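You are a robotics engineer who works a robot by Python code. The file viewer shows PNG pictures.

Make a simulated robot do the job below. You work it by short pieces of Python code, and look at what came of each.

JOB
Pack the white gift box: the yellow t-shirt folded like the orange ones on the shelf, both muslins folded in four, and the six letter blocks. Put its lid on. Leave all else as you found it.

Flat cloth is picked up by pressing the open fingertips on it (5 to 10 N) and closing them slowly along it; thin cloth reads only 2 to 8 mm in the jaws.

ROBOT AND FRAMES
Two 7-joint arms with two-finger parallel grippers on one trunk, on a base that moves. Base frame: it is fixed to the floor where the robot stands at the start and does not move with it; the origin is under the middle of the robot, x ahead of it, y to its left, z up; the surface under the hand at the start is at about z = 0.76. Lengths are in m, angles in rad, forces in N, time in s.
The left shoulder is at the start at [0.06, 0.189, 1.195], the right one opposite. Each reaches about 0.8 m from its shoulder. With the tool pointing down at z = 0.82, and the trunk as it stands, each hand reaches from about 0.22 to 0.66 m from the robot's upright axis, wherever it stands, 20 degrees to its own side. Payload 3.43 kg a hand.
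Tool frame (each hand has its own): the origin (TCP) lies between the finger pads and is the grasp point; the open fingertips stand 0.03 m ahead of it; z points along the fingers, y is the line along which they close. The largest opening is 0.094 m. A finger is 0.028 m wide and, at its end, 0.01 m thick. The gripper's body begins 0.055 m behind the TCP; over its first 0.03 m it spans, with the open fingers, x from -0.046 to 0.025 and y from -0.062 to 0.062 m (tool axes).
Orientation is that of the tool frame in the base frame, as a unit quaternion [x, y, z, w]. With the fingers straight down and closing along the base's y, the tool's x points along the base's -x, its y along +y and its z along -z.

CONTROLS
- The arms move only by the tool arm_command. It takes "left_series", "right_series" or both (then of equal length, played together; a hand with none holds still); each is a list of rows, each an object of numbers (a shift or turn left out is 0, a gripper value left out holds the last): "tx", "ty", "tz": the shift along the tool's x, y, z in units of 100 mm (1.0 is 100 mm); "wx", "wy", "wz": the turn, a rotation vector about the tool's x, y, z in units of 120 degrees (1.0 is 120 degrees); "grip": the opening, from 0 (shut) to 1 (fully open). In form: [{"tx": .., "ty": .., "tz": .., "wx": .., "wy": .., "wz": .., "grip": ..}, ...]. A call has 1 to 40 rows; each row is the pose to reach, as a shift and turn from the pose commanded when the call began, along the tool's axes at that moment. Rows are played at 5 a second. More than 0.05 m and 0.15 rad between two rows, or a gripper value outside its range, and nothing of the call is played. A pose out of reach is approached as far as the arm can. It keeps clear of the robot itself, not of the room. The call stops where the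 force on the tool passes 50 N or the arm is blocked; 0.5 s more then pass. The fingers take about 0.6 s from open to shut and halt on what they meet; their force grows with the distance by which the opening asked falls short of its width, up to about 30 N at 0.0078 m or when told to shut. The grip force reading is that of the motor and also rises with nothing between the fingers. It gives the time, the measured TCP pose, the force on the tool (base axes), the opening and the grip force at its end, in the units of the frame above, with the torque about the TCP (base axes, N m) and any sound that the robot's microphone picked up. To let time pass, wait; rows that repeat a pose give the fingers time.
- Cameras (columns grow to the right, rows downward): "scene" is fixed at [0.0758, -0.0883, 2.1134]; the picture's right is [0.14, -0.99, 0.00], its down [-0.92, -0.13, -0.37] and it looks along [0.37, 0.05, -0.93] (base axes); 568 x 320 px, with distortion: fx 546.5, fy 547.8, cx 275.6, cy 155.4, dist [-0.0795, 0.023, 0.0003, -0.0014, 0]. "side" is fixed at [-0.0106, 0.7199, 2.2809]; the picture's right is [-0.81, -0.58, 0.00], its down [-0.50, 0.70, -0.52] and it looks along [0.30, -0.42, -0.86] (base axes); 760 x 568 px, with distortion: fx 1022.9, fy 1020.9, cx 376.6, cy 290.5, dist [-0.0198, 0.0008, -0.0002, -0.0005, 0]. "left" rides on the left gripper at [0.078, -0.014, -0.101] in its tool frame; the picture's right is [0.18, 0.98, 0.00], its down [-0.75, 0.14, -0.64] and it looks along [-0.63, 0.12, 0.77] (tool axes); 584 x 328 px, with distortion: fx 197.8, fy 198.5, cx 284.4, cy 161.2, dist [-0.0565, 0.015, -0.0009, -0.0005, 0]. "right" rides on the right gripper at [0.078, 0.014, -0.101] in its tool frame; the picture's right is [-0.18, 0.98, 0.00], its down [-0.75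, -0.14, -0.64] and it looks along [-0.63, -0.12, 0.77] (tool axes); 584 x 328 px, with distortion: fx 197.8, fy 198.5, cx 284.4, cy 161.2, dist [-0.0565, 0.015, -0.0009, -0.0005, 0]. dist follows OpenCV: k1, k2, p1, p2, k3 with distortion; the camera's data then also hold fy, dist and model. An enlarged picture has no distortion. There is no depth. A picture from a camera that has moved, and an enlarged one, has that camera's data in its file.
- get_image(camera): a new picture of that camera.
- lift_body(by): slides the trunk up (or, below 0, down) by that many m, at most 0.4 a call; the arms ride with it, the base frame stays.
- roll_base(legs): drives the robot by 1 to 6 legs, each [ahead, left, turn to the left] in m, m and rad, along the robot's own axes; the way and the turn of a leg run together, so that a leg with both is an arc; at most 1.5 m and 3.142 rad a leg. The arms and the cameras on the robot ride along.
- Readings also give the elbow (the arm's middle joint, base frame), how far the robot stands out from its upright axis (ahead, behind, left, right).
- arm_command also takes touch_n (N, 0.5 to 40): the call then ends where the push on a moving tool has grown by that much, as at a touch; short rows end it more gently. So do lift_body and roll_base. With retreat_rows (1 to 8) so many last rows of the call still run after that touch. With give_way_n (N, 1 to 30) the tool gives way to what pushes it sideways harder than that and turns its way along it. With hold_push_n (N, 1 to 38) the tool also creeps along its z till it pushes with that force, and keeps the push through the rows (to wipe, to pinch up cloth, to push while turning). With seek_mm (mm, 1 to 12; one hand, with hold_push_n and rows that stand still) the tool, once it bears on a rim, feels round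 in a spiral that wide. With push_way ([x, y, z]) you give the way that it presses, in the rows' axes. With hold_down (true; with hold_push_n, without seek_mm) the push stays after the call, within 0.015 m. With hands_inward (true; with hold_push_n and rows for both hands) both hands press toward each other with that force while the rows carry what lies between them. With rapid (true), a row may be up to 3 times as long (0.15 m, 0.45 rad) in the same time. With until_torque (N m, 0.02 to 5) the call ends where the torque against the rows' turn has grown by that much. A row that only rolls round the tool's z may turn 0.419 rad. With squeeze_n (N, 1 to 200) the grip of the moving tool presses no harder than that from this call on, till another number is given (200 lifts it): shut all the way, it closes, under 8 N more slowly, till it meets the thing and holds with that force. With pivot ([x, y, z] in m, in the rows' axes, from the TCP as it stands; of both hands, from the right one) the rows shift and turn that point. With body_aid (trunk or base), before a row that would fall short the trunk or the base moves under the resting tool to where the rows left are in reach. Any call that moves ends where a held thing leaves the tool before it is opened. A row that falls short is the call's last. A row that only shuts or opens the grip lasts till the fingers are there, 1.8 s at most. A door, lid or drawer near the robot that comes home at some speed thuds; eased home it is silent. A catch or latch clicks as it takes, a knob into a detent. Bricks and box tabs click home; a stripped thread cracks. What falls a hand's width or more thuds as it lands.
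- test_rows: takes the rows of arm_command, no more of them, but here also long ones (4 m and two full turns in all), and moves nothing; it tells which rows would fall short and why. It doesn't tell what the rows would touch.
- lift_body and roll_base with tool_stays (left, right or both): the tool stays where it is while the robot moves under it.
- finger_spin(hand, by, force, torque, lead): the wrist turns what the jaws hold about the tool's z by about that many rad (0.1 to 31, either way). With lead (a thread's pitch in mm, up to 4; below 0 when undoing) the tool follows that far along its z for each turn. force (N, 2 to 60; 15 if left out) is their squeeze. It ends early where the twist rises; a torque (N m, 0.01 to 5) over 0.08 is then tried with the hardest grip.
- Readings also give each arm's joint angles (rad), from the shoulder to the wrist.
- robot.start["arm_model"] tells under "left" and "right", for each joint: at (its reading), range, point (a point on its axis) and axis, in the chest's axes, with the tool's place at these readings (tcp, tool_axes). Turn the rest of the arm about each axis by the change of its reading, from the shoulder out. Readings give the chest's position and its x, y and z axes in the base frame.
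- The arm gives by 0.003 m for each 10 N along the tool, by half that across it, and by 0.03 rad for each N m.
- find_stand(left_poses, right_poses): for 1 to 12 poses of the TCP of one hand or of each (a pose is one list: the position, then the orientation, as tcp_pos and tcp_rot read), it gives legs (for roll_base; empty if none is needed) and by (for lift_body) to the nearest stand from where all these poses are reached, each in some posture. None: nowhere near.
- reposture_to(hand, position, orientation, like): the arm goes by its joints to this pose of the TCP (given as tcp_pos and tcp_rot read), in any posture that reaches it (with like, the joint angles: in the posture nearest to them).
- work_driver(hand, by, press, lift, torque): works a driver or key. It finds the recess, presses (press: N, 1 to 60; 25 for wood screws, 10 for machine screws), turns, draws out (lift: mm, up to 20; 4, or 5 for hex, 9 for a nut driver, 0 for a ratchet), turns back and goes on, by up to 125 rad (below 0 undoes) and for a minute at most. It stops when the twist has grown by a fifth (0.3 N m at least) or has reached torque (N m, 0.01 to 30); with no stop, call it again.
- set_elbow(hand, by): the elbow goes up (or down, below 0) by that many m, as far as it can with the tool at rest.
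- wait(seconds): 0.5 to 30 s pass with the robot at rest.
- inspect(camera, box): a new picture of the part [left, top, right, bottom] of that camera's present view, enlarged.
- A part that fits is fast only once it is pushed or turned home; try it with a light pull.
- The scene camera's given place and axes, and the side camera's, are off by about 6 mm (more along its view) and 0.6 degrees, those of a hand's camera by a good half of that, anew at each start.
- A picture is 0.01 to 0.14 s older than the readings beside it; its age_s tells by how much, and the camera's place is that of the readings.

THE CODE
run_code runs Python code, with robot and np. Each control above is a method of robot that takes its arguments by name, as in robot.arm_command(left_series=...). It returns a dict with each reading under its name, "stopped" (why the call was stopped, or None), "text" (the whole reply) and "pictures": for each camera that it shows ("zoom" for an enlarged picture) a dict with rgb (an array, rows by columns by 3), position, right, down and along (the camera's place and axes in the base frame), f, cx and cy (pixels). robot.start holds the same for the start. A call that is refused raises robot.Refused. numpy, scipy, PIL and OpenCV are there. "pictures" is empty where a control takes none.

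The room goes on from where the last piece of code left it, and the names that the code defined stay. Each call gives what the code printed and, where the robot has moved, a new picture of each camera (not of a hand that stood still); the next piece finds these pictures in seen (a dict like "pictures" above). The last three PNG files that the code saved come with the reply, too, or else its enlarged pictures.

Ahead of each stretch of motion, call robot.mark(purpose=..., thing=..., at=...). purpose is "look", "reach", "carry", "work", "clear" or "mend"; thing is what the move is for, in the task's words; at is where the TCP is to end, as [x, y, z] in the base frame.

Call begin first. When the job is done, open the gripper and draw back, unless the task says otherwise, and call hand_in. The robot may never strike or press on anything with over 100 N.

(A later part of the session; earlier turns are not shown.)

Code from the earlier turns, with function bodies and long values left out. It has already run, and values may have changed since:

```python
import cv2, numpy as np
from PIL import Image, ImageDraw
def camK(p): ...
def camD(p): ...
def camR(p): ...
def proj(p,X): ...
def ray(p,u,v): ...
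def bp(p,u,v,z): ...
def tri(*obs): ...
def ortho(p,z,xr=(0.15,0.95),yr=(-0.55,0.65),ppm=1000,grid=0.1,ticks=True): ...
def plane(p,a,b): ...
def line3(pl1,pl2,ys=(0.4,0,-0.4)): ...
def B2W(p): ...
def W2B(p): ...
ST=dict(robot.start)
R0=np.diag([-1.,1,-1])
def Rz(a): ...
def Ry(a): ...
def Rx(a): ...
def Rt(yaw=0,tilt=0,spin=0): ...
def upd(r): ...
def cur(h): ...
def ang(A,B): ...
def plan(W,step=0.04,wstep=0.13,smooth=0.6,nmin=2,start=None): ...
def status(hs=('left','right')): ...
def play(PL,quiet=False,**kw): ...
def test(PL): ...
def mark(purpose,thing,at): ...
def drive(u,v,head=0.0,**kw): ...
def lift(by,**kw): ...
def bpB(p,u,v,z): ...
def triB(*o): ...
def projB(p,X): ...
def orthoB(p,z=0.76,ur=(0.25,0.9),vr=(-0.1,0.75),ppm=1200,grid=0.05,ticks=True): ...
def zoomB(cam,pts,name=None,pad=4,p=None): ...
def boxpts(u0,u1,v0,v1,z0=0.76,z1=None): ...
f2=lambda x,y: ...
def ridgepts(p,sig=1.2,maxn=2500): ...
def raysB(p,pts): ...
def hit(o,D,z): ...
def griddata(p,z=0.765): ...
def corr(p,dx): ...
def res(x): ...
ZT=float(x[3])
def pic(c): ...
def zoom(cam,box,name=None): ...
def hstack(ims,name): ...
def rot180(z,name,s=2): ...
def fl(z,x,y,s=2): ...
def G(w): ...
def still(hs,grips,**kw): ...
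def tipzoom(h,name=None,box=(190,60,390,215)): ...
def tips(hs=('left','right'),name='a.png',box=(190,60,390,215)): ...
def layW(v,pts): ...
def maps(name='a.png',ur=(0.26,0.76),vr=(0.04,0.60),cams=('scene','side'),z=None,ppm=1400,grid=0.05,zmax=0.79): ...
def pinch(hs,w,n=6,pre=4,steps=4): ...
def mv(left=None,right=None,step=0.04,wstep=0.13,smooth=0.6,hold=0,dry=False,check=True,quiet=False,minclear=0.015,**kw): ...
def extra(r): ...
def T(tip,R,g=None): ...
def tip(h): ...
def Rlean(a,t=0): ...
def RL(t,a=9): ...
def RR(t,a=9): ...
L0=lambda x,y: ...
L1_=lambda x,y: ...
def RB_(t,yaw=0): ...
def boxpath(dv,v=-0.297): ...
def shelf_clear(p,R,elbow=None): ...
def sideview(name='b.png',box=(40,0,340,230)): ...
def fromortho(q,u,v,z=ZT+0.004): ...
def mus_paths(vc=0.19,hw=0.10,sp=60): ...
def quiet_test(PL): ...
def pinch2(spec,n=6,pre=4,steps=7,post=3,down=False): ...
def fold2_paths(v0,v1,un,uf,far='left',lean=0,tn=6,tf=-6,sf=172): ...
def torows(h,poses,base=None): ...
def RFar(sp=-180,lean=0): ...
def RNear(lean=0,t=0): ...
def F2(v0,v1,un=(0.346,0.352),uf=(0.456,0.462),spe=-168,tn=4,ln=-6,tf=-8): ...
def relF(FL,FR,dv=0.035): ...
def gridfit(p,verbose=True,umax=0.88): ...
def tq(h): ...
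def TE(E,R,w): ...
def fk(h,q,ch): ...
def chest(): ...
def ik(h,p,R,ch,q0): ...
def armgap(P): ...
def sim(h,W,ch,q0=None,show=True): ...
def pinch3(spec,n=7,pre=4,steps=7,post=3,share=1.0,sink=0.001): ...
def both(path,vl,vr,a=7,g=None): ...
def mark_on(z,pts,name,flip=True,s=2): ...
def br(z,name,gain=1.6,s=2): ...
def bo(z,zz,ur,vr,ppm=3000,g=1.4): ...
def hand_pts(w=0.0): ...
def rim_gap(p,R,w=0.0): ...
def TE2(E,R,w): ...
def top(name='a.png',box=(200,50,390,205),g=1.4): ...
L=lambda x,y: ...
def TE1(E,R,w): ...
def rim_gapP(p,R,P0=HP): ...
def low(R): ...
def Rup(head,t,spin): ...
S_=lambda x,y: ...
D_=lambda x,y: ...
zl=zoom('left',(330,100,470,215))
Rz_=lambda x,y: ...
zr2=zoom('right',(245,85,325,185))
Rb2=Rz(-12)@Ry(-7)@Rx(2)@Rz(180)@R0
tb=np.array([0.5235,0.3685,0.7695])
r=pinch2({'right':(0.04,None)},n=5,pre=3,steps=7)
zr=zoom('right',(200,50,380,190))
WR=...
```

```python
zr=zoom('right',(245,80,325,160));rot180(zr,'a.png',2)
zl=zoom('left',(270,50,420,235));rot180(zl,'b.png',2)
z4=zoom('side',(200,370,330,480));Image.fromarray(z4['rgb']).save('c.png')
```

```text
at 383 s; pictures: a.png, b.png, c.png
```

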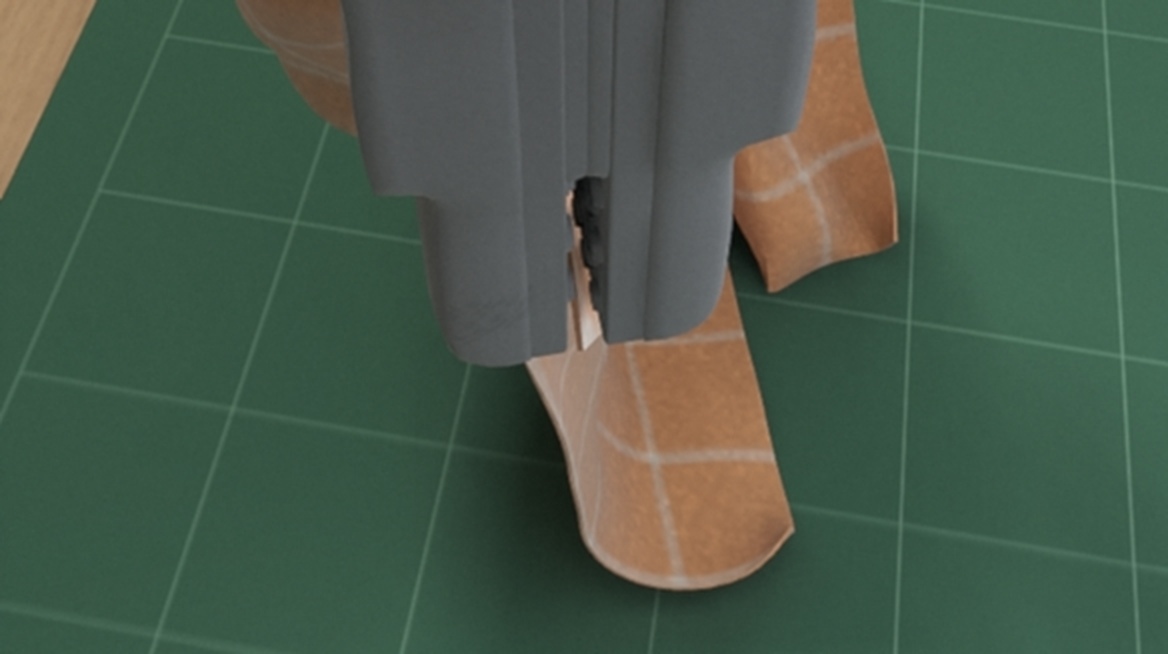

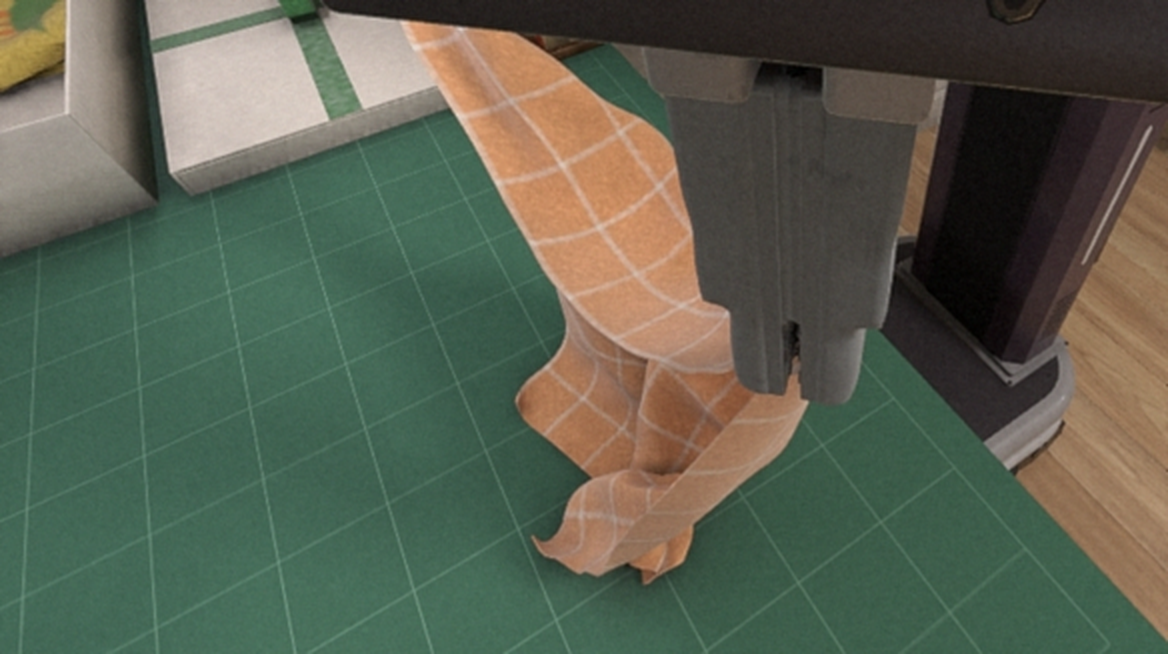

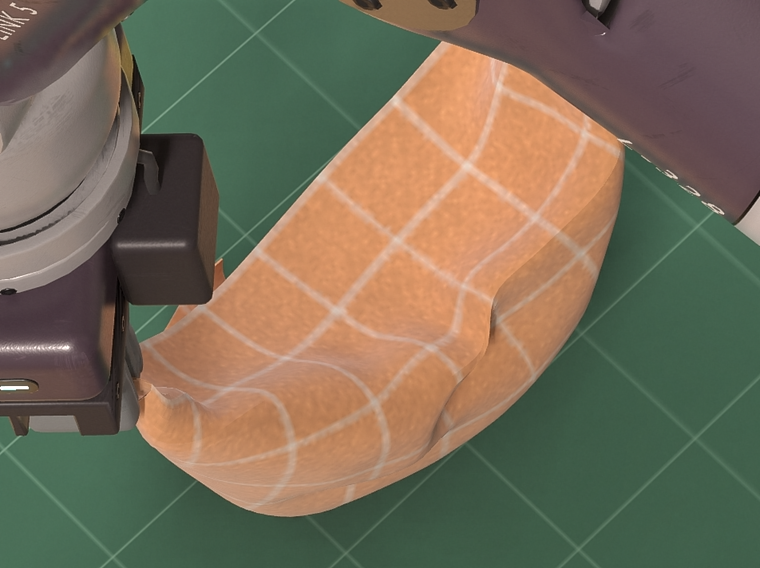

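```python
vc=0.205
WL=[T((0.425,0.42,1.06),Rup(10,0,-135),0),T((0.41,vc+0.128,1.085),Rup(-4,0,-130),0)]
WR=[T((0.435,0.175,1.06),Rup(25,0,98),0),T((0.41,vc-0.128,1.085),Rup(15,0,90),0)]
sim('left',WL,chest());sim('right',WR,chest())
mark('work','peach muslin (spread)',WR[-1][0])
mv(left=WL,right=WR,step=0.035,smooth=0.5)
z2=zoomB('scene',boxpts(0.33,0.5,0.04,0.37,0.76,1.09));Image.fromarray(z2['rgb']).resize((1136,638),Image.LANCZOS).save('a.png')
tips(name='b.png',box=(130,0,450,205))
```

```text
left [0.425 0.42  1.06 ] q [ 0.19  0.25  0.2   2.   -0.    0.69 -2.54] err 0.000 0.0 arm 0.177 hand 0.108 wrist [0.425 0.42  1.295]
   left [0.41  0.333 1.085] q [-0.07  0.16  0.18  2.06  0.    0.75 -2.19] err 0.000 0.0 arm 0.182 hand 0.129 wrist [0.41  0.333 1.32 ]
   right [0.435 0.175 1.06 ] q [-0.52  0.48  0.03  1.84  0.    0.78 -1.2 ] err 0.000 0.0 arm 0.168 hand 0.118 wrist [0.435 0.175 1.295]
   right [0.41  0.077 1.085] q [-0.3   0.27  0.05  2.07  0.    0.75 -1.28] err 0.000 0.0 arm 0.182 hand 0.146 wrist [0.41  0.077 1.32 ]
 shelf gap {'left': 0.104, 'right': 0.102}
 test(8 rows): every row is in reach
 extra: {'stops so far': 1}
 left: p [0.4102 0.3316 1.1146] z [-0.    0.01 -1.  ] y [ 0.77 -0.64 -0.  ] w 0.0017 gf 30.5 F [-0.   0.3  0.3] elb [0.201 0.348 1.495] q [-0.08, 0.15, 0.19, 2.053, -0.01, 0.749, -2.175]
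 right: p [0.4099 0.0756 1.1153] z [-0.  0. -1.] y [-1.  0.  0.] w 0.0017 gf 29.6 F [-0.2 -0.6  0.2] elb [0.207 0.015 1.493] q [-0.295, 0.25, 0.075, 2.058, 0.005, 0.763, -1.283]
 t 385.4 chest [0.032 0.169 1.2  ] stopped None
at 386 s; pictures: scene, right, left, side, a.png, b.png
```

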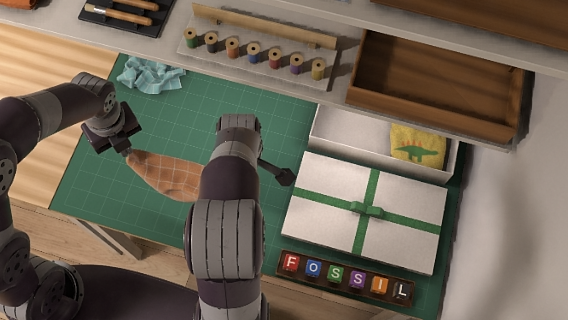

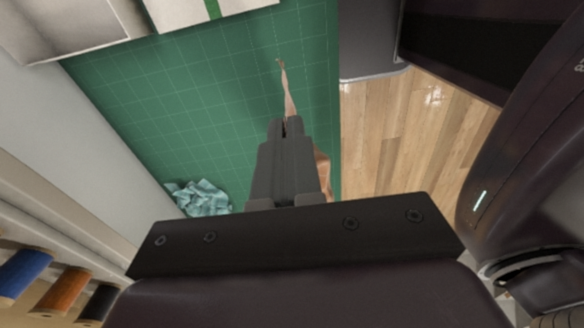

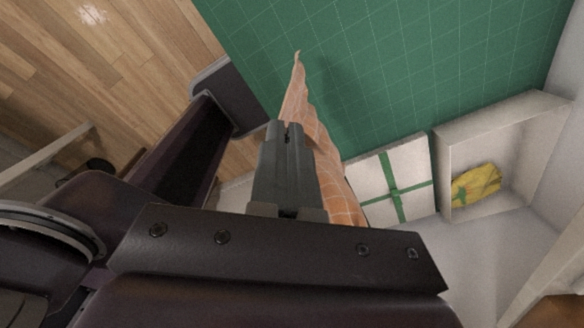

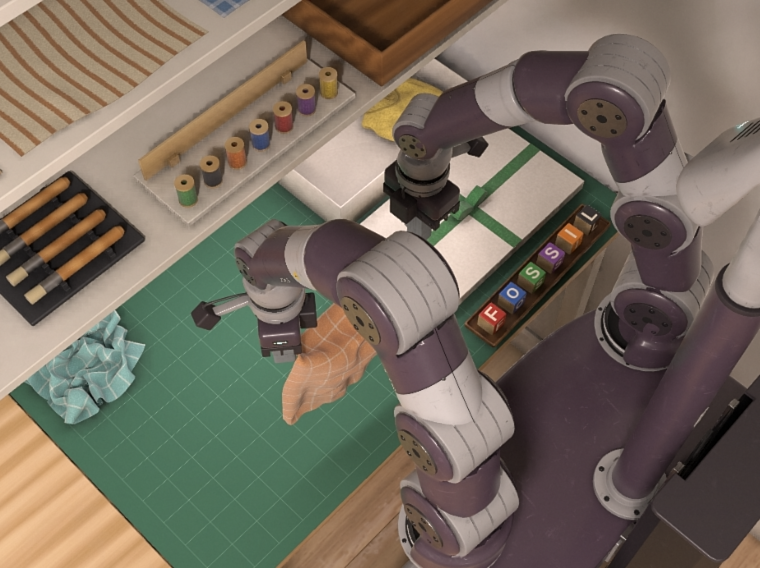

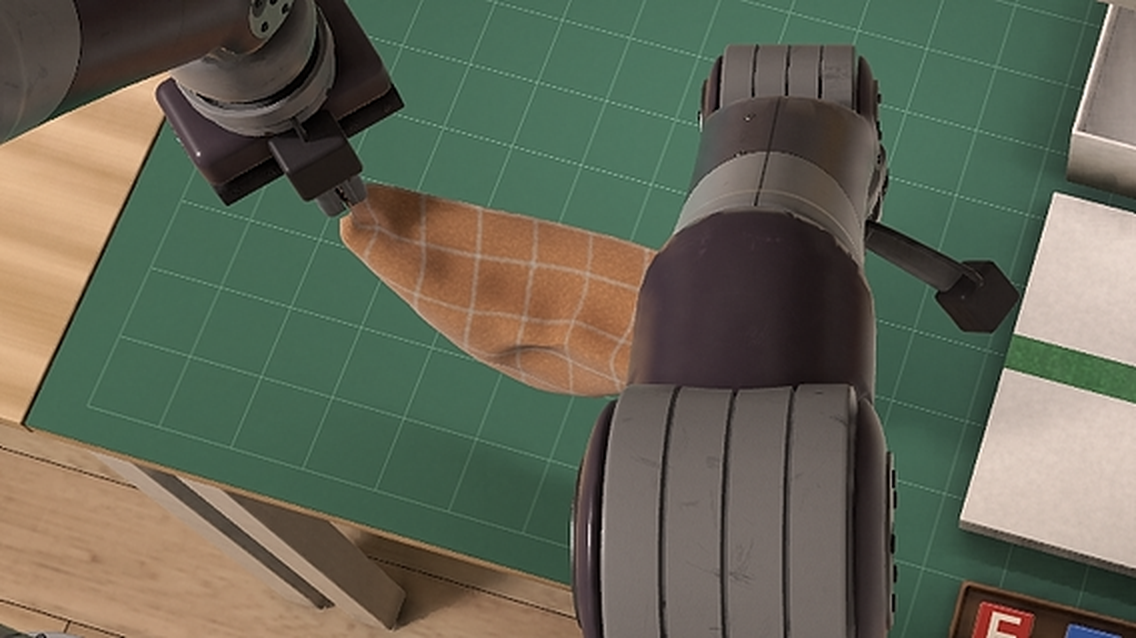

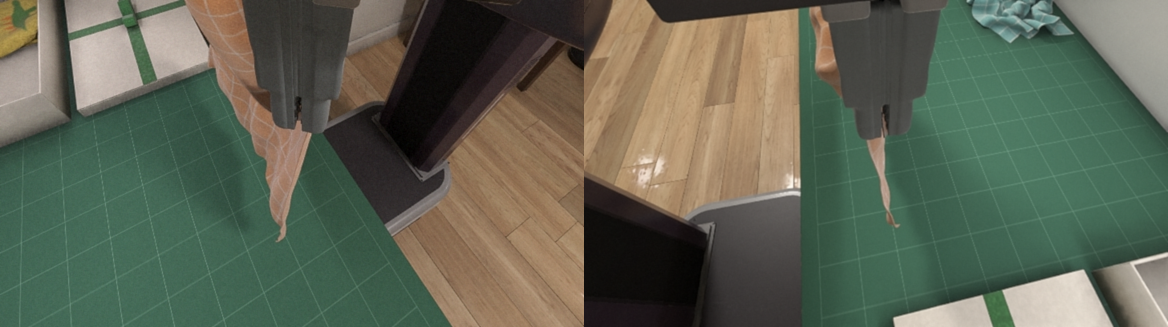

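```python
z4=zoom('side',(265,285,395,435));Image.fromarray(z4['rgb']).save('a.png')
zl=zoom('left',(265,35,375,125));rot180(zl,'b.png',2)
zr=zoom('right',(250,45,340,125));rot180(zr,'c.png',2)
```

```text
at 386 s; pictures: a.png, b.png, c.png
```

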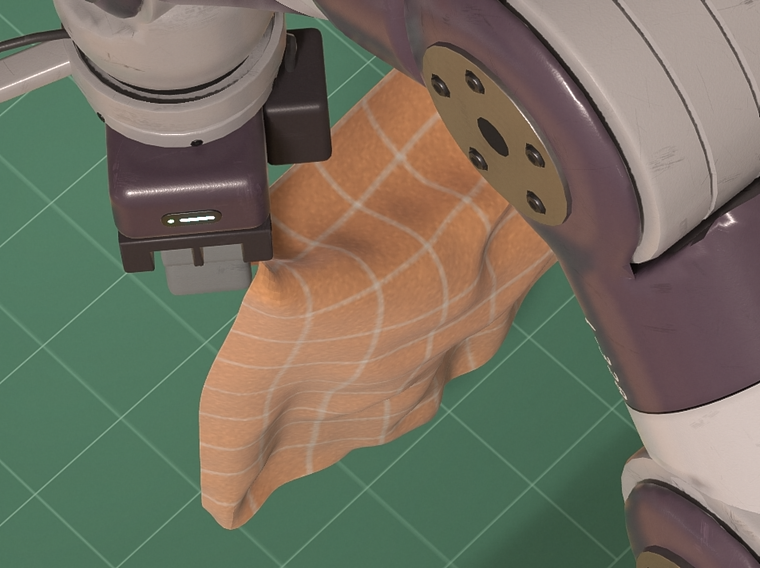

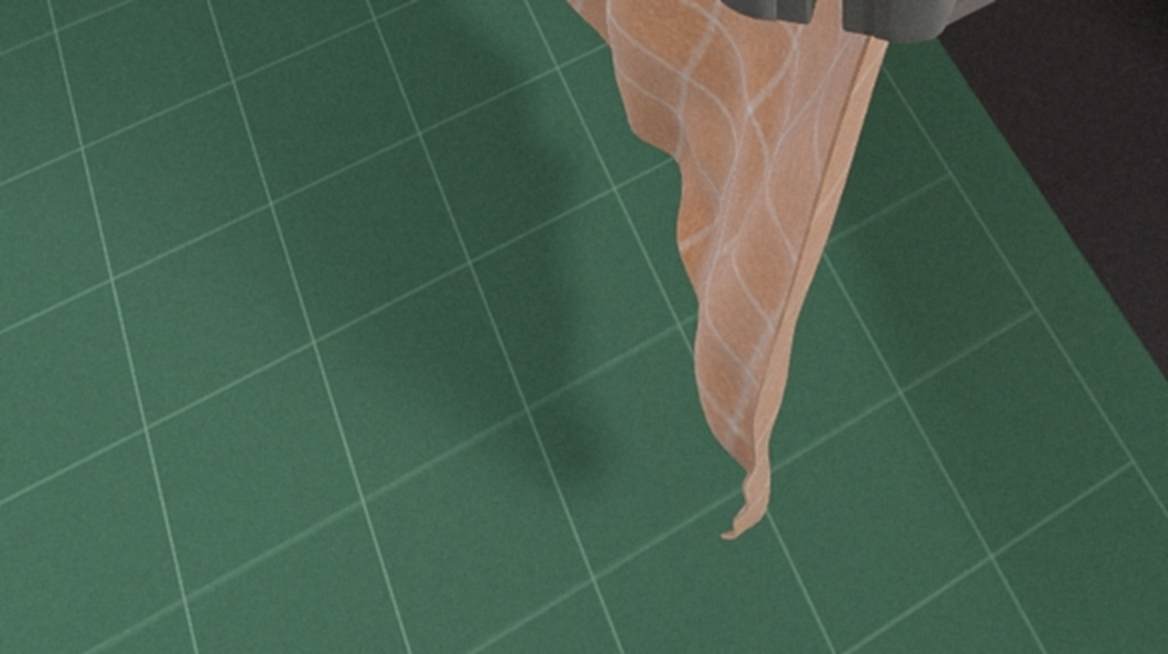

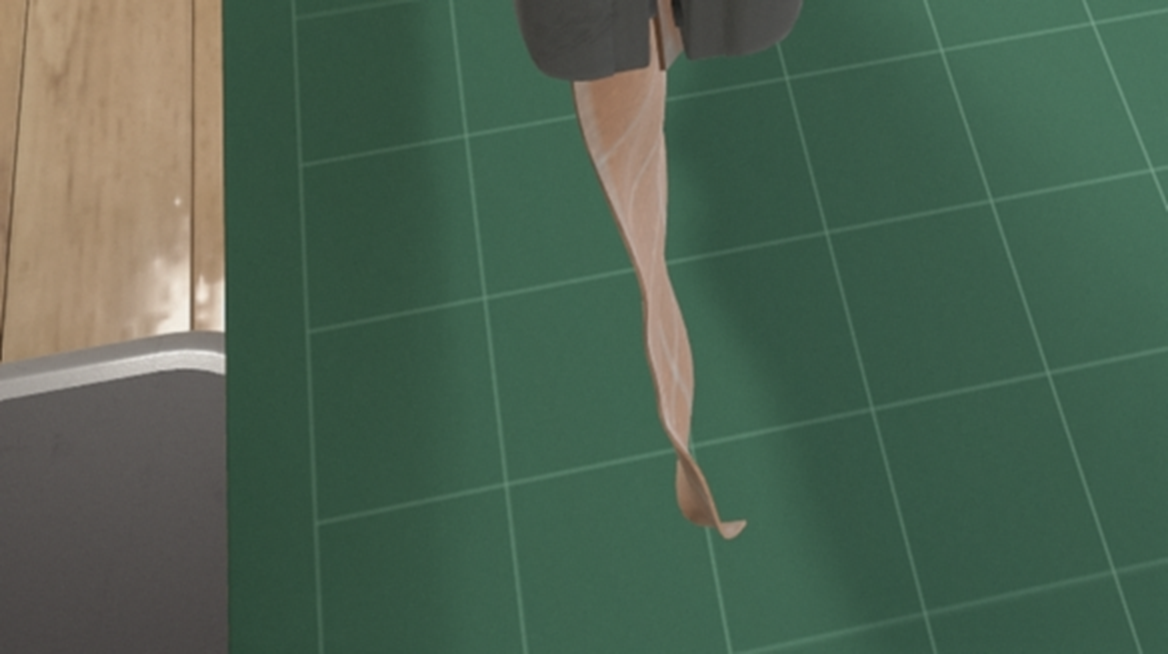

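```python
def pair(path,sl=-130,sr=90,half=0.129,vc=vc,g=0):
    "path: (u,z,tilt[,dv[,g]])"
    f=lambda w,s,sp:T((w[0],vc+s*half+(w[3] if len(w)>3 else 0),w[1]),Rt(0,w[2],sp),w[4] if len(w)>4 else g)
    return dict(left=[f(w,1,sl) for w in path],right=[f(w,-1,sr) for w in path])
P1=[(0.47,1.085,5),(0.54,1.072,12),(0.535,1.052,11),(0.505,1.022,8),(0.445,0.965,0),(0.385,0.912,-7)]
W=pair(P1)
for h in W: sim(h,W[h],chest())
mark('work','peach muslin (first fold)',T((0.52,vc-0.129,0.78),RR(0,0))[0])
mv(**W,step=0.022,smooth=0.5)
maps('a.png',ur=(0.3,0.62),vr=(0.0,0.42),ppm=1800)
tips(name='b.png',box=(130,0,450,205))
```

```text
left [0.47  0.334 1.085] q [-0.06  0.27  0.17  1.9  -0.01  0.71 -2.2 ] err 0.000 0.0 arm 0.145 hand 0.081 wrist [0.45  0.334 1.319]
   left [0.54  0.334 1.072] q [-0.05  0.42  0.16  1.74 -0.02  0.61 -2.2 ] err 0.000 0.0 arm 0.116 hand 0.027 wrist [0.491 0.334 1.302]
   left [0.535 0.334 1.052] q [-0.05  0.44  0.18  1.76 -0.02  0.58 -2.2 ] err 0.000 0.0 arm 0.116 hand 0.029 wrist [0.49  0.334 1.283]
   left [0.505 0.334 1.022] q [-0.05  0.43  0.23  1.83 -0.02  0.51 -2.2 ] err 0.000 0.0 arm 0.120 hand 0.052 wrist [0.472 0.334 1.255]
   left [0.445 0.334 0.965] q [-0.06  0.47  0.32  1.92  0.    0.44 -2.21] err 0.000 0.0 arm 0.137 hand 0.093 wrist [0.445 0.334 1.2  ]
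   left [0.385 0.334 0.912] q [-0.07  0.54  0.41  1.97  0.03  0.34 -2.22] err 0.000 0.0 arm 0.168 hand 0.148 wrist [0.414 0.334 1.145]
   right [0.47  0.076 1.085] q [-0.27  0.37  0.05  1.91 -0.03  0.73 -1.28] err 0.000 0.0 arm 0.145 hand 0.094 wrist [0.45  0.076 1.319]
   right [0.54  0.076 1.072] q [-0.24  0.51  0.04  1.75 -0.08  0.64 -1.27] err 0.000 0.0 arm 0.116 hand 0.035 wrist [0.491 0.076 1.302]
   right [0.535 0.076 1.052] q [-0.24  0.53  0.06  1.76 -0.08  0.6  -1.27] err 0.000 0.0 arm 0.116 hand 0.038 wrist [0.49  0.076 1.283]
   right [0.505 0.076 1.022] q [-0.25  0.52  0.11  1.84 -0.07  0.53 -1.27] err 0.000 0.0 arm 0.120 hand 0.063 wrist [0.472 0.076 1.255]
   right [0.445 0.076 0.965] q [-0.27  0.56  0.19  1.93  0.    0.46 -1.31] err 0.000 0.0 arm 0.137 hand 0.111 wrist [0.445 0.076 1.2  ]
   right [0.385 0.076 0.912] q [-0.29  0.63  0.28  1.99  0.1   0.37 -1.38] err 0.000 0.0 arm 0.168 hand 0.163 wrist [0.414 0.076 1.145]
 shelf gap {'left': 0.03, 'right': 0.039}
 test(17 rows): every row is in reach
 extra: {'stops so far': 1}
 left: p [0.3898 0.3347 0.9415] z [-0.12  0.   -0.99] y [ 0.76 -0.64 -0.09] w 0.0017 gf 30.0 F [0.1 0.5 0.4] elb [0.319 0.341 1.402] q [-0.066, 0.515, 0.436, 1.967, 0.024, 0.34, -2.222]
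 right: p [0.3887 0.0779 0.9408] z [-0.12  0.   -0.99] y [-0.99  0.    0.12] w 0.0017 gf 29.5 F [-0.1 -0.6  0. ] elb [0.316 0.049 1.399] q [-0.3, 0.604, 0.318, 1.974, 0.101, 0.361, -1.37]
 t 390.8 chest [0.032 0.169 1.2  ] stopped None
at 391 s; pictures: scene, right, left, side, a.png, b.png
```

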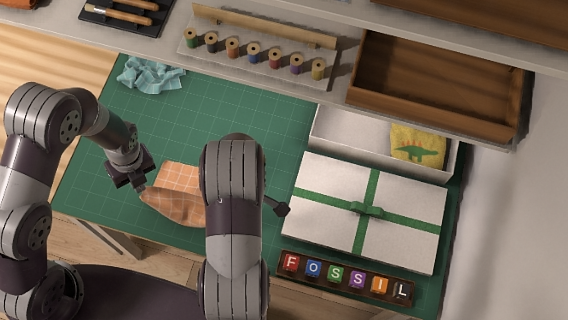

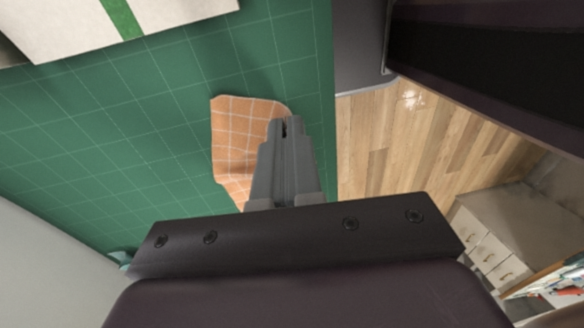

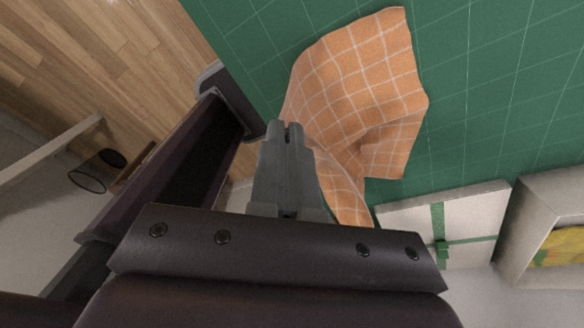

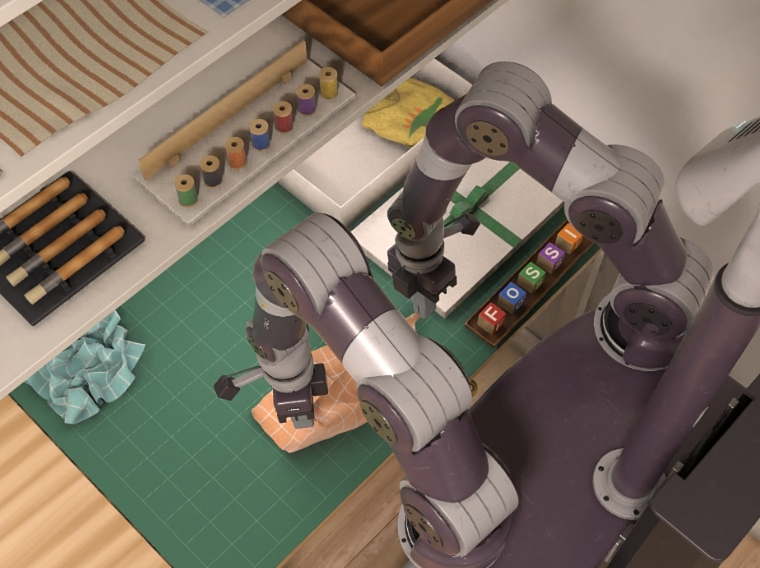

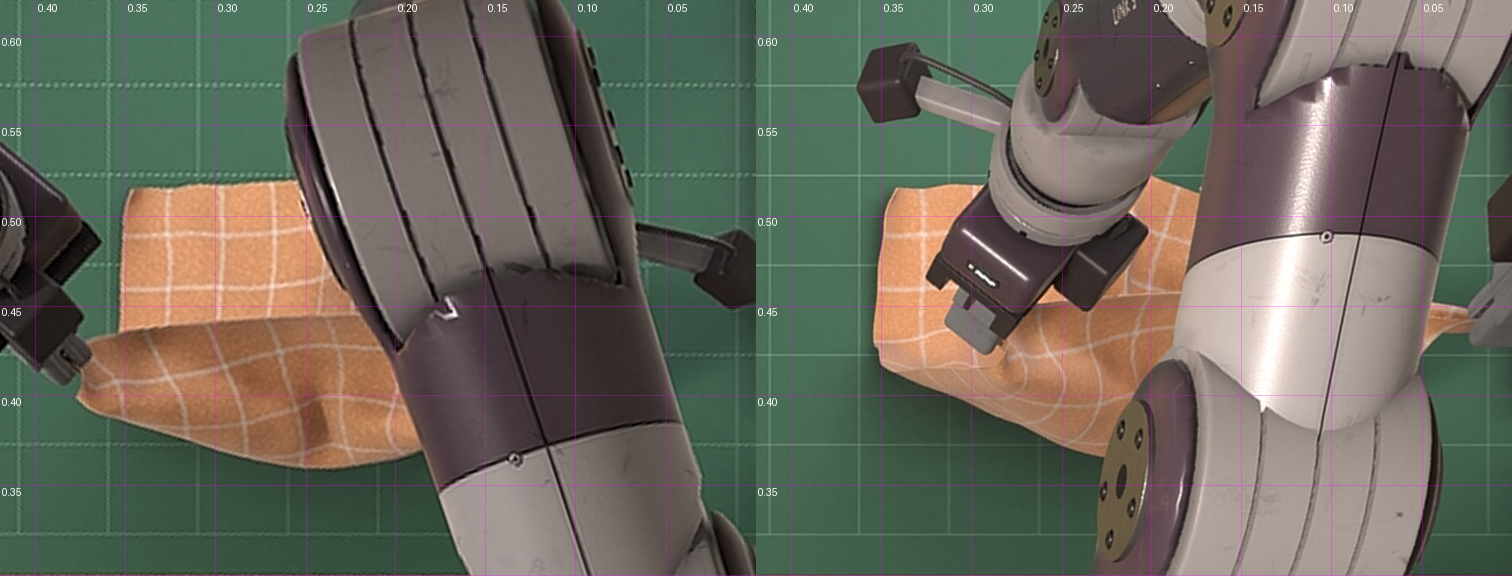

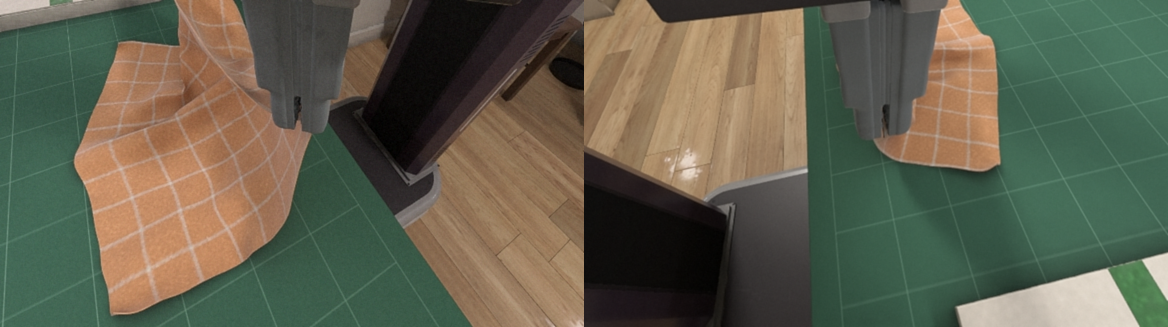

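```python
import inspect as _i
status()
o=maps('a.png',ur=(0.28,0.60),vr=(0.0,0.42),ppm=1800,zmax=0.92)
zl=zoom('left',(120,20,460,260));zr=zoom('right',(120,20,460,260))
br(zl,'b.png',1.2);br(zr,'c.png',1.2)
```

```text
left: p [0.3898 0.3347 0.9415] z [-0.12  0.   -0.99] y [ 0.76 -0.64 -0.09] w 0.0017 gf 30.0 F [0.1 0.5 0.4] elb [0.319 0.341 1.402] q [-0.066, 0.515, 0.436, 1.967, 0.024, 0.34, -2.222]
 right: p [0.3887 0.0779 0.9408] z [-0.12  0.   -0.99] y [-0.99  0.    0.12] w 0.0017 gf 29.5 F [-0.1 -0.6  0. ] elb [0.316 0.049 1.399] q [-0.3, 0.604, 0.318, 1.974, 0.101, 0.361, -1.37]
 t 390.8 chest [0.032 0.169 1.2  ] stopped None
at 391 s; pictures: a.png, b.png, c.png
```

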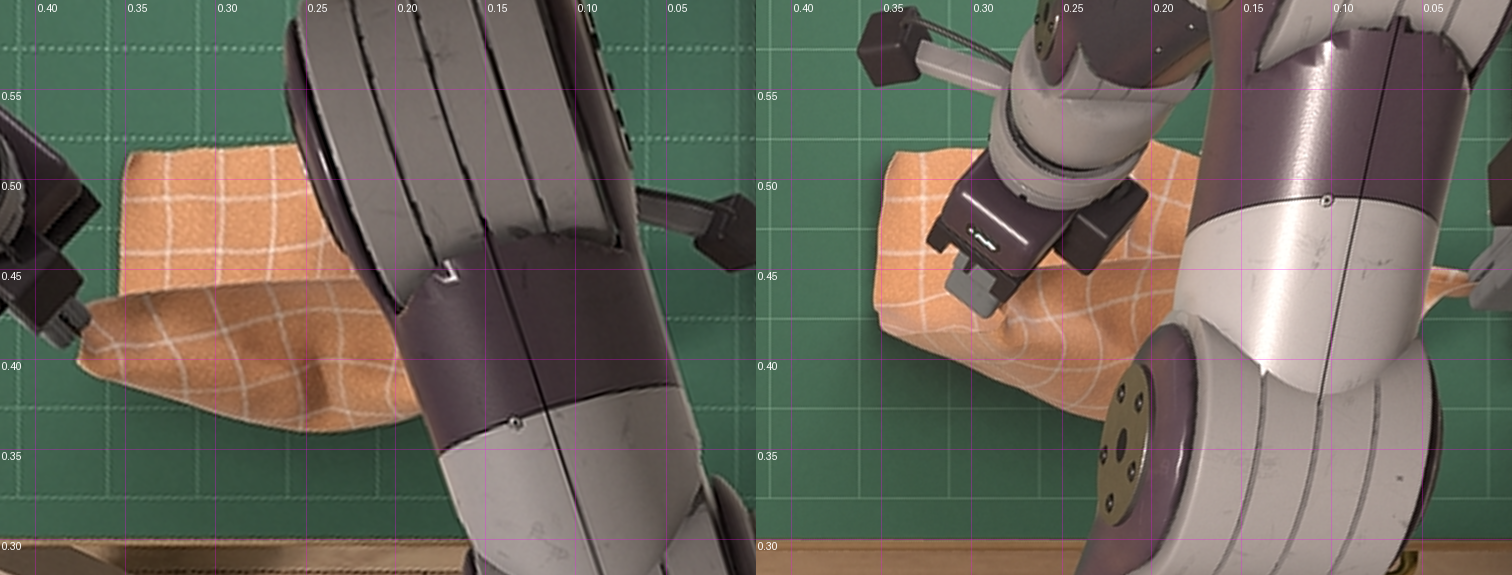

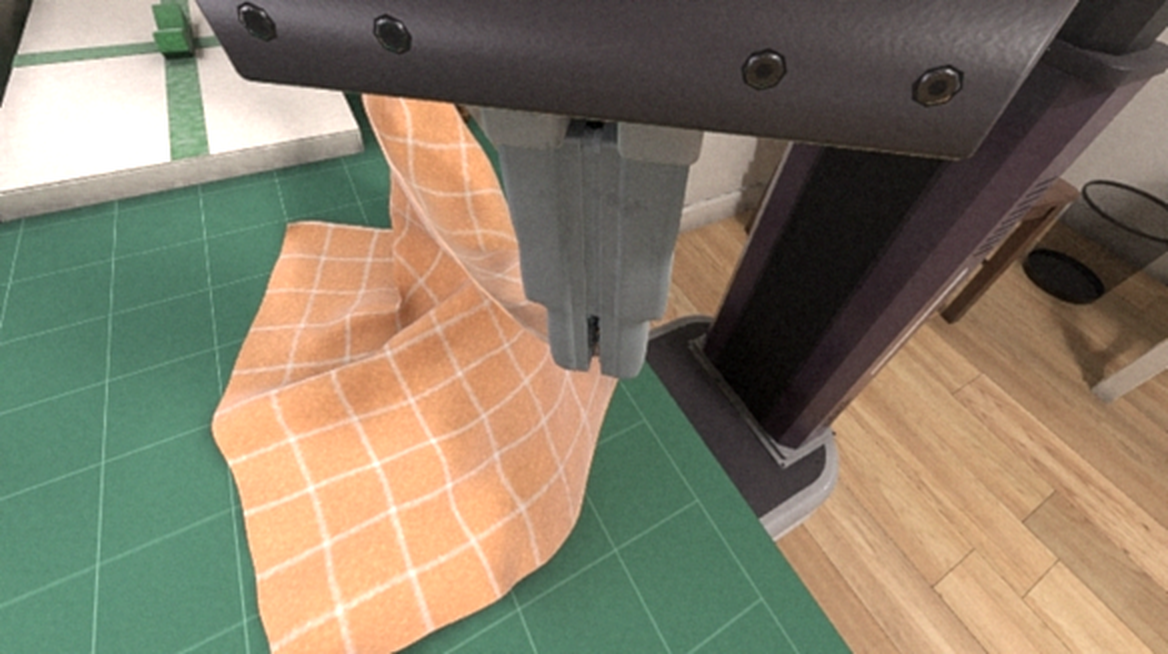

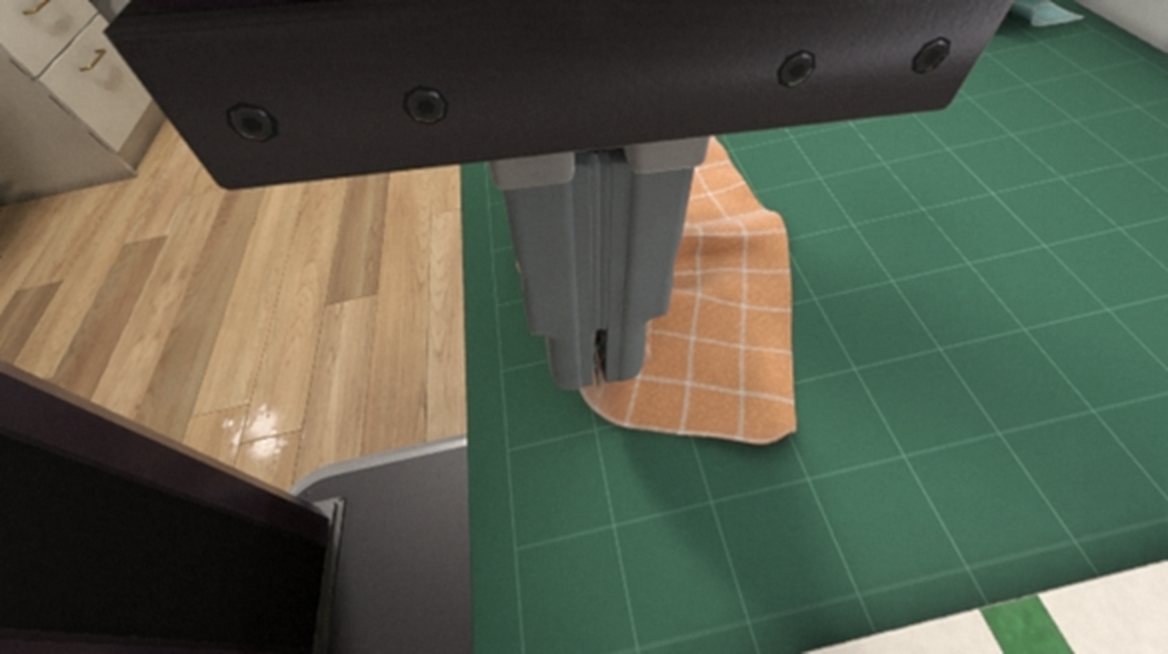

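```python
print('apex',triB(fl(zl,213,425),fl(zr,780,215)))
print('rc',triB(fl(zl,288,223),fl(zr,795,432)))
print('rc flat',bpB(*fl(zl,288,223),ZT+0.002).round(3),bpB(*fl(zr,795,432),ZT+0.002).round(3))
for x,y in [(770,445),(700,437),(630,428),(590,405)]:
    print(bpB(*fl(zr,x,y),ZT+0.002).round(3))
pl=pic('left');pr=pic('right')
hstack([bo(pl,ZT+0.002,(0.32,0.56),(0.02,0.40),2000,1.1),bo(pr,ZT+0.002,(0.32,0.56),(0.02,0.40),2000,1.1)],'a.png')
zl2=zoom('left',(260,40,440,200));br(zl2,'b.png',1.2)
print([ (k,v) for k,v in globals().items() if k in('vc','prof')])
```

```text
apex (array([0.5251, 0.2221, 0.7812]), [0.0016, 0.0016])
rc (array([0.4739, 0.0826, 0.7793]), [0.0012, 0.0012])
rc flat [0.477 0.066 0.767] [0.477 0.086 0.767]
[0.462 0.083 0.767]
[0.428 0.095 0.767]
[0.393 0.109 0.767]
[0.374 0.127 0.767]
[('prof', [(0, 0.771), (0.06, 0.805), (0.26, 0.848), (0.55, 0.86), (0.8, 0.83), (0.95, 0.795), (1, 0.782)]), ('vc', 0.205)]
at 391 s; pictures: a.png, b.png
```

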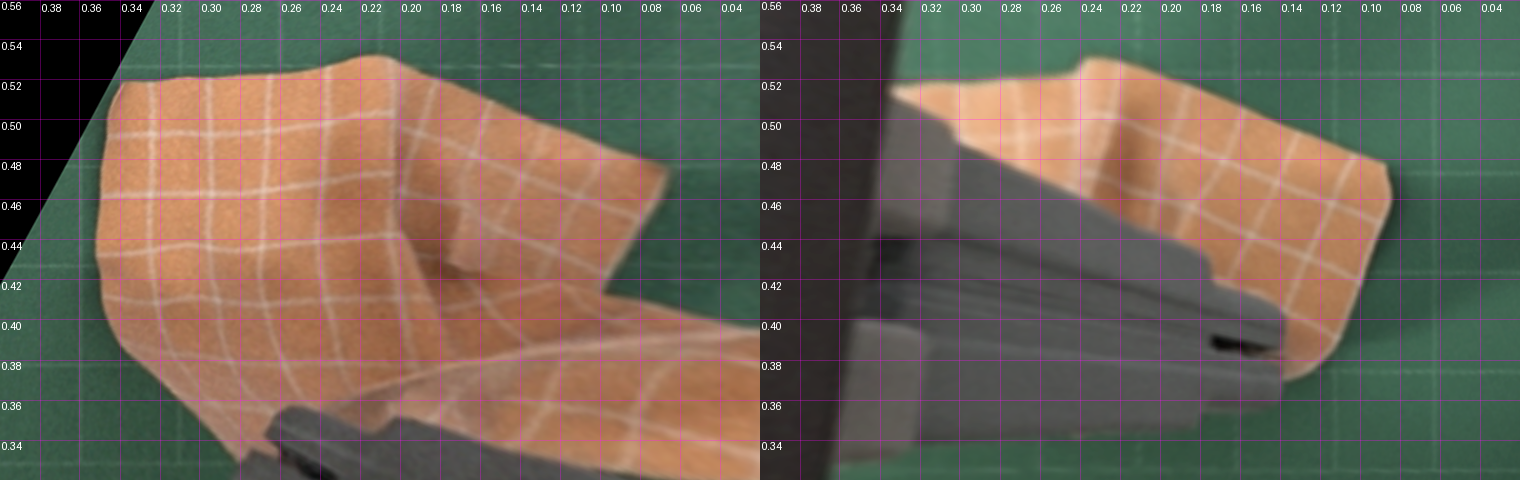

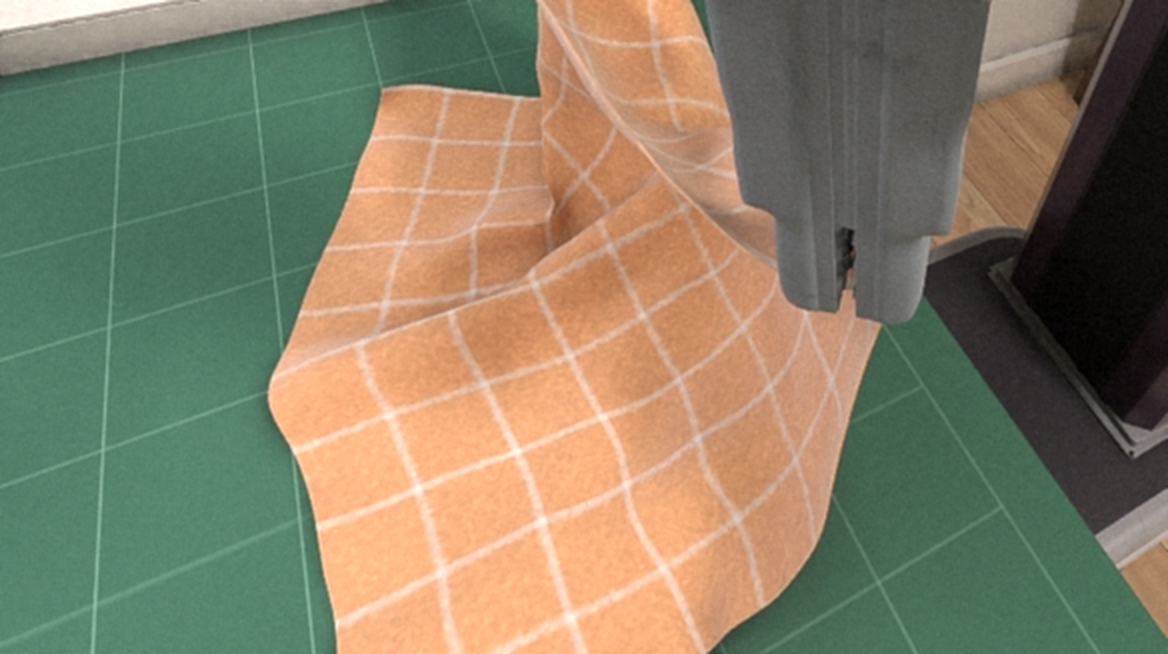

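```python
def pair2(path,sl=-130,sr=90,vc=0.205,g=0):
    "path: (u,z,tilt,half[,dv[,g]])"
    f=lambda w,s,sp:T((w[0],vc+s*w[3]+(w[4] if len(w)>4 else 0),w[1]),Rt(0,w[2],sp),w[5] if len(w)>5 else g)
    return dict(left=[f(w,1,sl) for w in path],right=[f(w,-1,sr) for w in path])
UP=[(0.405,0.97,-3,0.130),(0.41,1.03,3,0.131),(0.385,1.07,5,0.132),(0.335,1.08,5,0.132)]
W=pair2(UP)
for h in W: sim(h,W[h],chest())
DN=[(0.335,1.08,5,0.132),(0.345,1.05,3,0.132),(0.39,1.015,3,0.132),(0.45,0.965,3,0.132),(0.51,0.91,6,0.132),(0.565,0.86,14,0.132)]
W2=pair2(DN)
for h in W2: sim(h,W2[h],chest())
FO=[(0.565,0.86,14,0.132),(0.52,0.895,8,0.132),(0.46,0.90,5,0.132),(0.41,0.86,5,0.132),(0.38,0.81,10,0.132),(0.37,0.78,12,0.132)]
W3=pair2(FO)
for h in W3: sim(h,W3[h],chest())
```

```text
left [0.405 0.335 0.97 ] q [-0.06  0.38  0.37  2.01  0.01  0.44 -2.21] err 0.000 0.0 arm 0.165 hand 0.126 wrist [0.417 0.335 1.205]
   left [0.41  0.336 1.03 ] q [-0.06  0.2   0.31  2.1  -0.01  0.49 -2.19] err 0.000 0.0 arm 0.194 hand 0.135 wrist [0.398 0.336 1.265]
   left [0.385 0.337 1.07 ] q [-0.07  0.03  0.27  2.2  -0.01  0.55 -2.19] err 0.000 0.0 arm 0.230 hand 0.165 wrist [0.365 0.337 1.304]
   left [0.335 0.337 1.08 ] q [-0.08 -0.13  0.26  2.37 -0.01  0.55 -2.17] err 0.000 0.0 arm 0.276 hand 0.215 wrist [0.315 0.337 1.314]
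   right [0.405 0.075 0.97 ] q [-0.29  0.47  0.25  2.01  0.03  0.46 -1.32] err 0.000 0.0 arm 0.165 hand 0.144 wrist [0.417 0.075 1.205]
   right [0.41  0.074 1.03 ] q [-0.3   0.29  0.2   2.1  -0.03  0.51 -1.25] err 0.000 0.0 arm 0.194 hand 0.151 wrist [0.398 0.074 1.265]
   right [0.385 0.073 1.07 ] q [-0.33  0.13  0.16  2.2  -0.05  0.56 -1.2 ] err 0.000 0.0 arm 0.230 hand 0.179 wrist [0.365 0.073 1.304]
   right [0.335 0.073 1.08 ] q [-0.4  -0.02  0.17  2.36 -0.06  0.56 -1.13] err 0.000 0.0 arm 0.276 hand 0.229 wrist [0.314 0.073 1.314]
   left [0.335 0.337 1.08 ] q [-0.08 -0.12  0.25  2.38 -0.01  0.55 -2.17] err 0.000 0.0 arm 0.276 hand 0.215 wrist [0.315 0.337 1.314]
   left [0.345 0.337 1.05 ] q [-0.08 -0.01  0.3   2.33 -0.01  0.47 -2.18] err 0.000 0.0 arm 0.262 hand 0.200 wrist [0.333 0.337 1.285]
   left [0.39  0.337 1.015] q [-0.06  0.18  0.34  2.17 -0.01  0.4  -2.19] err 0.000 0.0 arm 0.209 hand 0.155 wrist [0.378 0.337 1.25 ]
   left [0.45  0.337 0.965] q [-0.05  0.44  0.34  1.94 -0.01  0.37 -2.2 ] err 0.000 0.0 arm 0.144 hand 0.095 wrist [0.438 0.337 1.2  ]
   left [0.51  0.337 0.91 ] q [-0.05  0.69  0.33  1.71 -0.02  0.31 -2.2 ] err 0.000 0.0 arm 0.097 hand 0.058 wrist [0.485 0.337 1.144]
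   left [0.565 0.337 0.86 ] q [-0.04  0.87  0.34  1.54 -0.08  0.15 -2.14] err 0.000 0.0 arm 0.074 hand 0.069 wrist [0.508 0.337 1.088]
   right [0.335 0.073 1.08 ] q [-0.4  -0.01  0.16  2.36 -0.06  0.56 -1.13] err 0.000 0.0 arm 0.276 hand 0.229 wrist [0.314 0.073 1.314]
   right [0.345 0.073 1.05 ] q [-0.37  0.09  0.2   2.31 -0.04  0.48 -1.17] err 0.000 0.0 arm 0.262 hand 0.216 wrist [0.333 0.073 1.285]
   right [0.39  0.073 1.015] q [-0.32  0.28  0.23  2.17 -0.04  0.42 -1.22] err 0.000 0.0 arm 0.209 hand 0.171 wrist [0.378 0.073 1.25 ]
   right [0.45  0.073 0.965] q [-0.27  0.53  0.23  1.94 -0.04  0.39 -1.28] err 0.000 0.0 arm 0.144 hand 0.113 wrist [0.438 0.073 1.2  ]
   right [0.51  0.073 0.91 ] q [-0.24  0.76  0.22  1.72 -0.07  0.34 -1.27] err 0.000 0.0 arm 0.097 hand 0.073 wrist [0.485 0.073 1.144]
   right [0.565 0.073 0.86 ] q [-0.23  0.93  0.28  1.52 -0.28  0.19 -1.08] err 0.000 0.0 arm 0.074 hand 0.072 wrist [0.508 0.073 1.088]
   left [0.565 0.337 0.86 ] q [-0.04  0.87  0.36  1.53 -0.08  0.15 -2.15] err 0.000 0.0 arm 0.074 hand 0.069 wrist [0.508 0.337 1.088]
   left [0.52  0.337 0.895] q [-0.05  0.72  0.36  1.67 -0.03  0.25 -2.19] err 0.000 0.0 arm 0.095 hand 0.063 wrist [0.487 0.337 1.128]
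   left [0.46  0.337 0.9  ] q [-0.05  0.6   0.42  1.85 -0.03  0.19 -2.19] err 0.000 0.0 arm 0.142 hand 0.105 wrist [0.44  0.337 1.134]
   left [0.41  0.337 0.86 ] q [-0.06  0.65  0.47  1.98  0.11 -0.05 -2.31] err 0.000 0.0 arm 0.192 hand 0.168 wrist [0.39  0.337 1.094]
   left [0.38  0.337 0.81 ] q [-0.08  0.75  0.63  1.97  0.04 -0.38 -2.22] err 0.000 0.0 arm 0.202 hand 0.229 wrist [0.339 0.337 1.041]
   left [0.37  0.337 0.78 ] q [-0.08  0.84  0.68  1.92  0.04 -0.51 -2.21] err 0.000 0.0 arm 0.200 hand 0.258 wrist [0.321 0.337 1.01 ]
   right [0.565 0.073 0.86 ] q [-0.23  0.91  0.31  1.5  -0.28  0.19 -1.09] err 0.000 0.0 arm 0.074 hand 0.072 wrist [0.508 0.073 1.088]
   right [0.52  0.073 0.895] q [-0.24  0.77  0.31  1.64 -0.11  0.29 -1.24] err 0.000 0.0 arm 0.095 hand 0.077 wrist [0.487 0.073 1.128]
   right [0.46  0.073 0.9  ] q [-0.27  0.65  0.37  1.82 -0.1   0.22 -1.21] err 0.000 0.0 arm 0.142 hand 0.120 wrist [0.44  0.073 1.134]
   right [0.41  0.073 0.86 ] q [-0.31  0.49  0.77  1.72 -0.32  0.08 -0.95] err 0.000 0.0 arm 0.193 hand 0.182 wrist [0.389 0.073 1.094]
   right [0.38  0.073 0.81 ] q [-0.36  0.66  0.77  1.81  0.23 -0.27 -1.44] err 0.000 0.0 arm 0.223 hand 0.243 wrist [0.339 0.073 1.041]
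   right [0.37  0.073 0.78 ] q [-0.39  0.74  0.83  1.75  0.21 -0.39 -1.39] err 0.000 0.0 arm 0.226 hand 0.272 wrist [0.321 0.073 1.01 ]
at 391 s; pictures: none, as the robot has not moved
```

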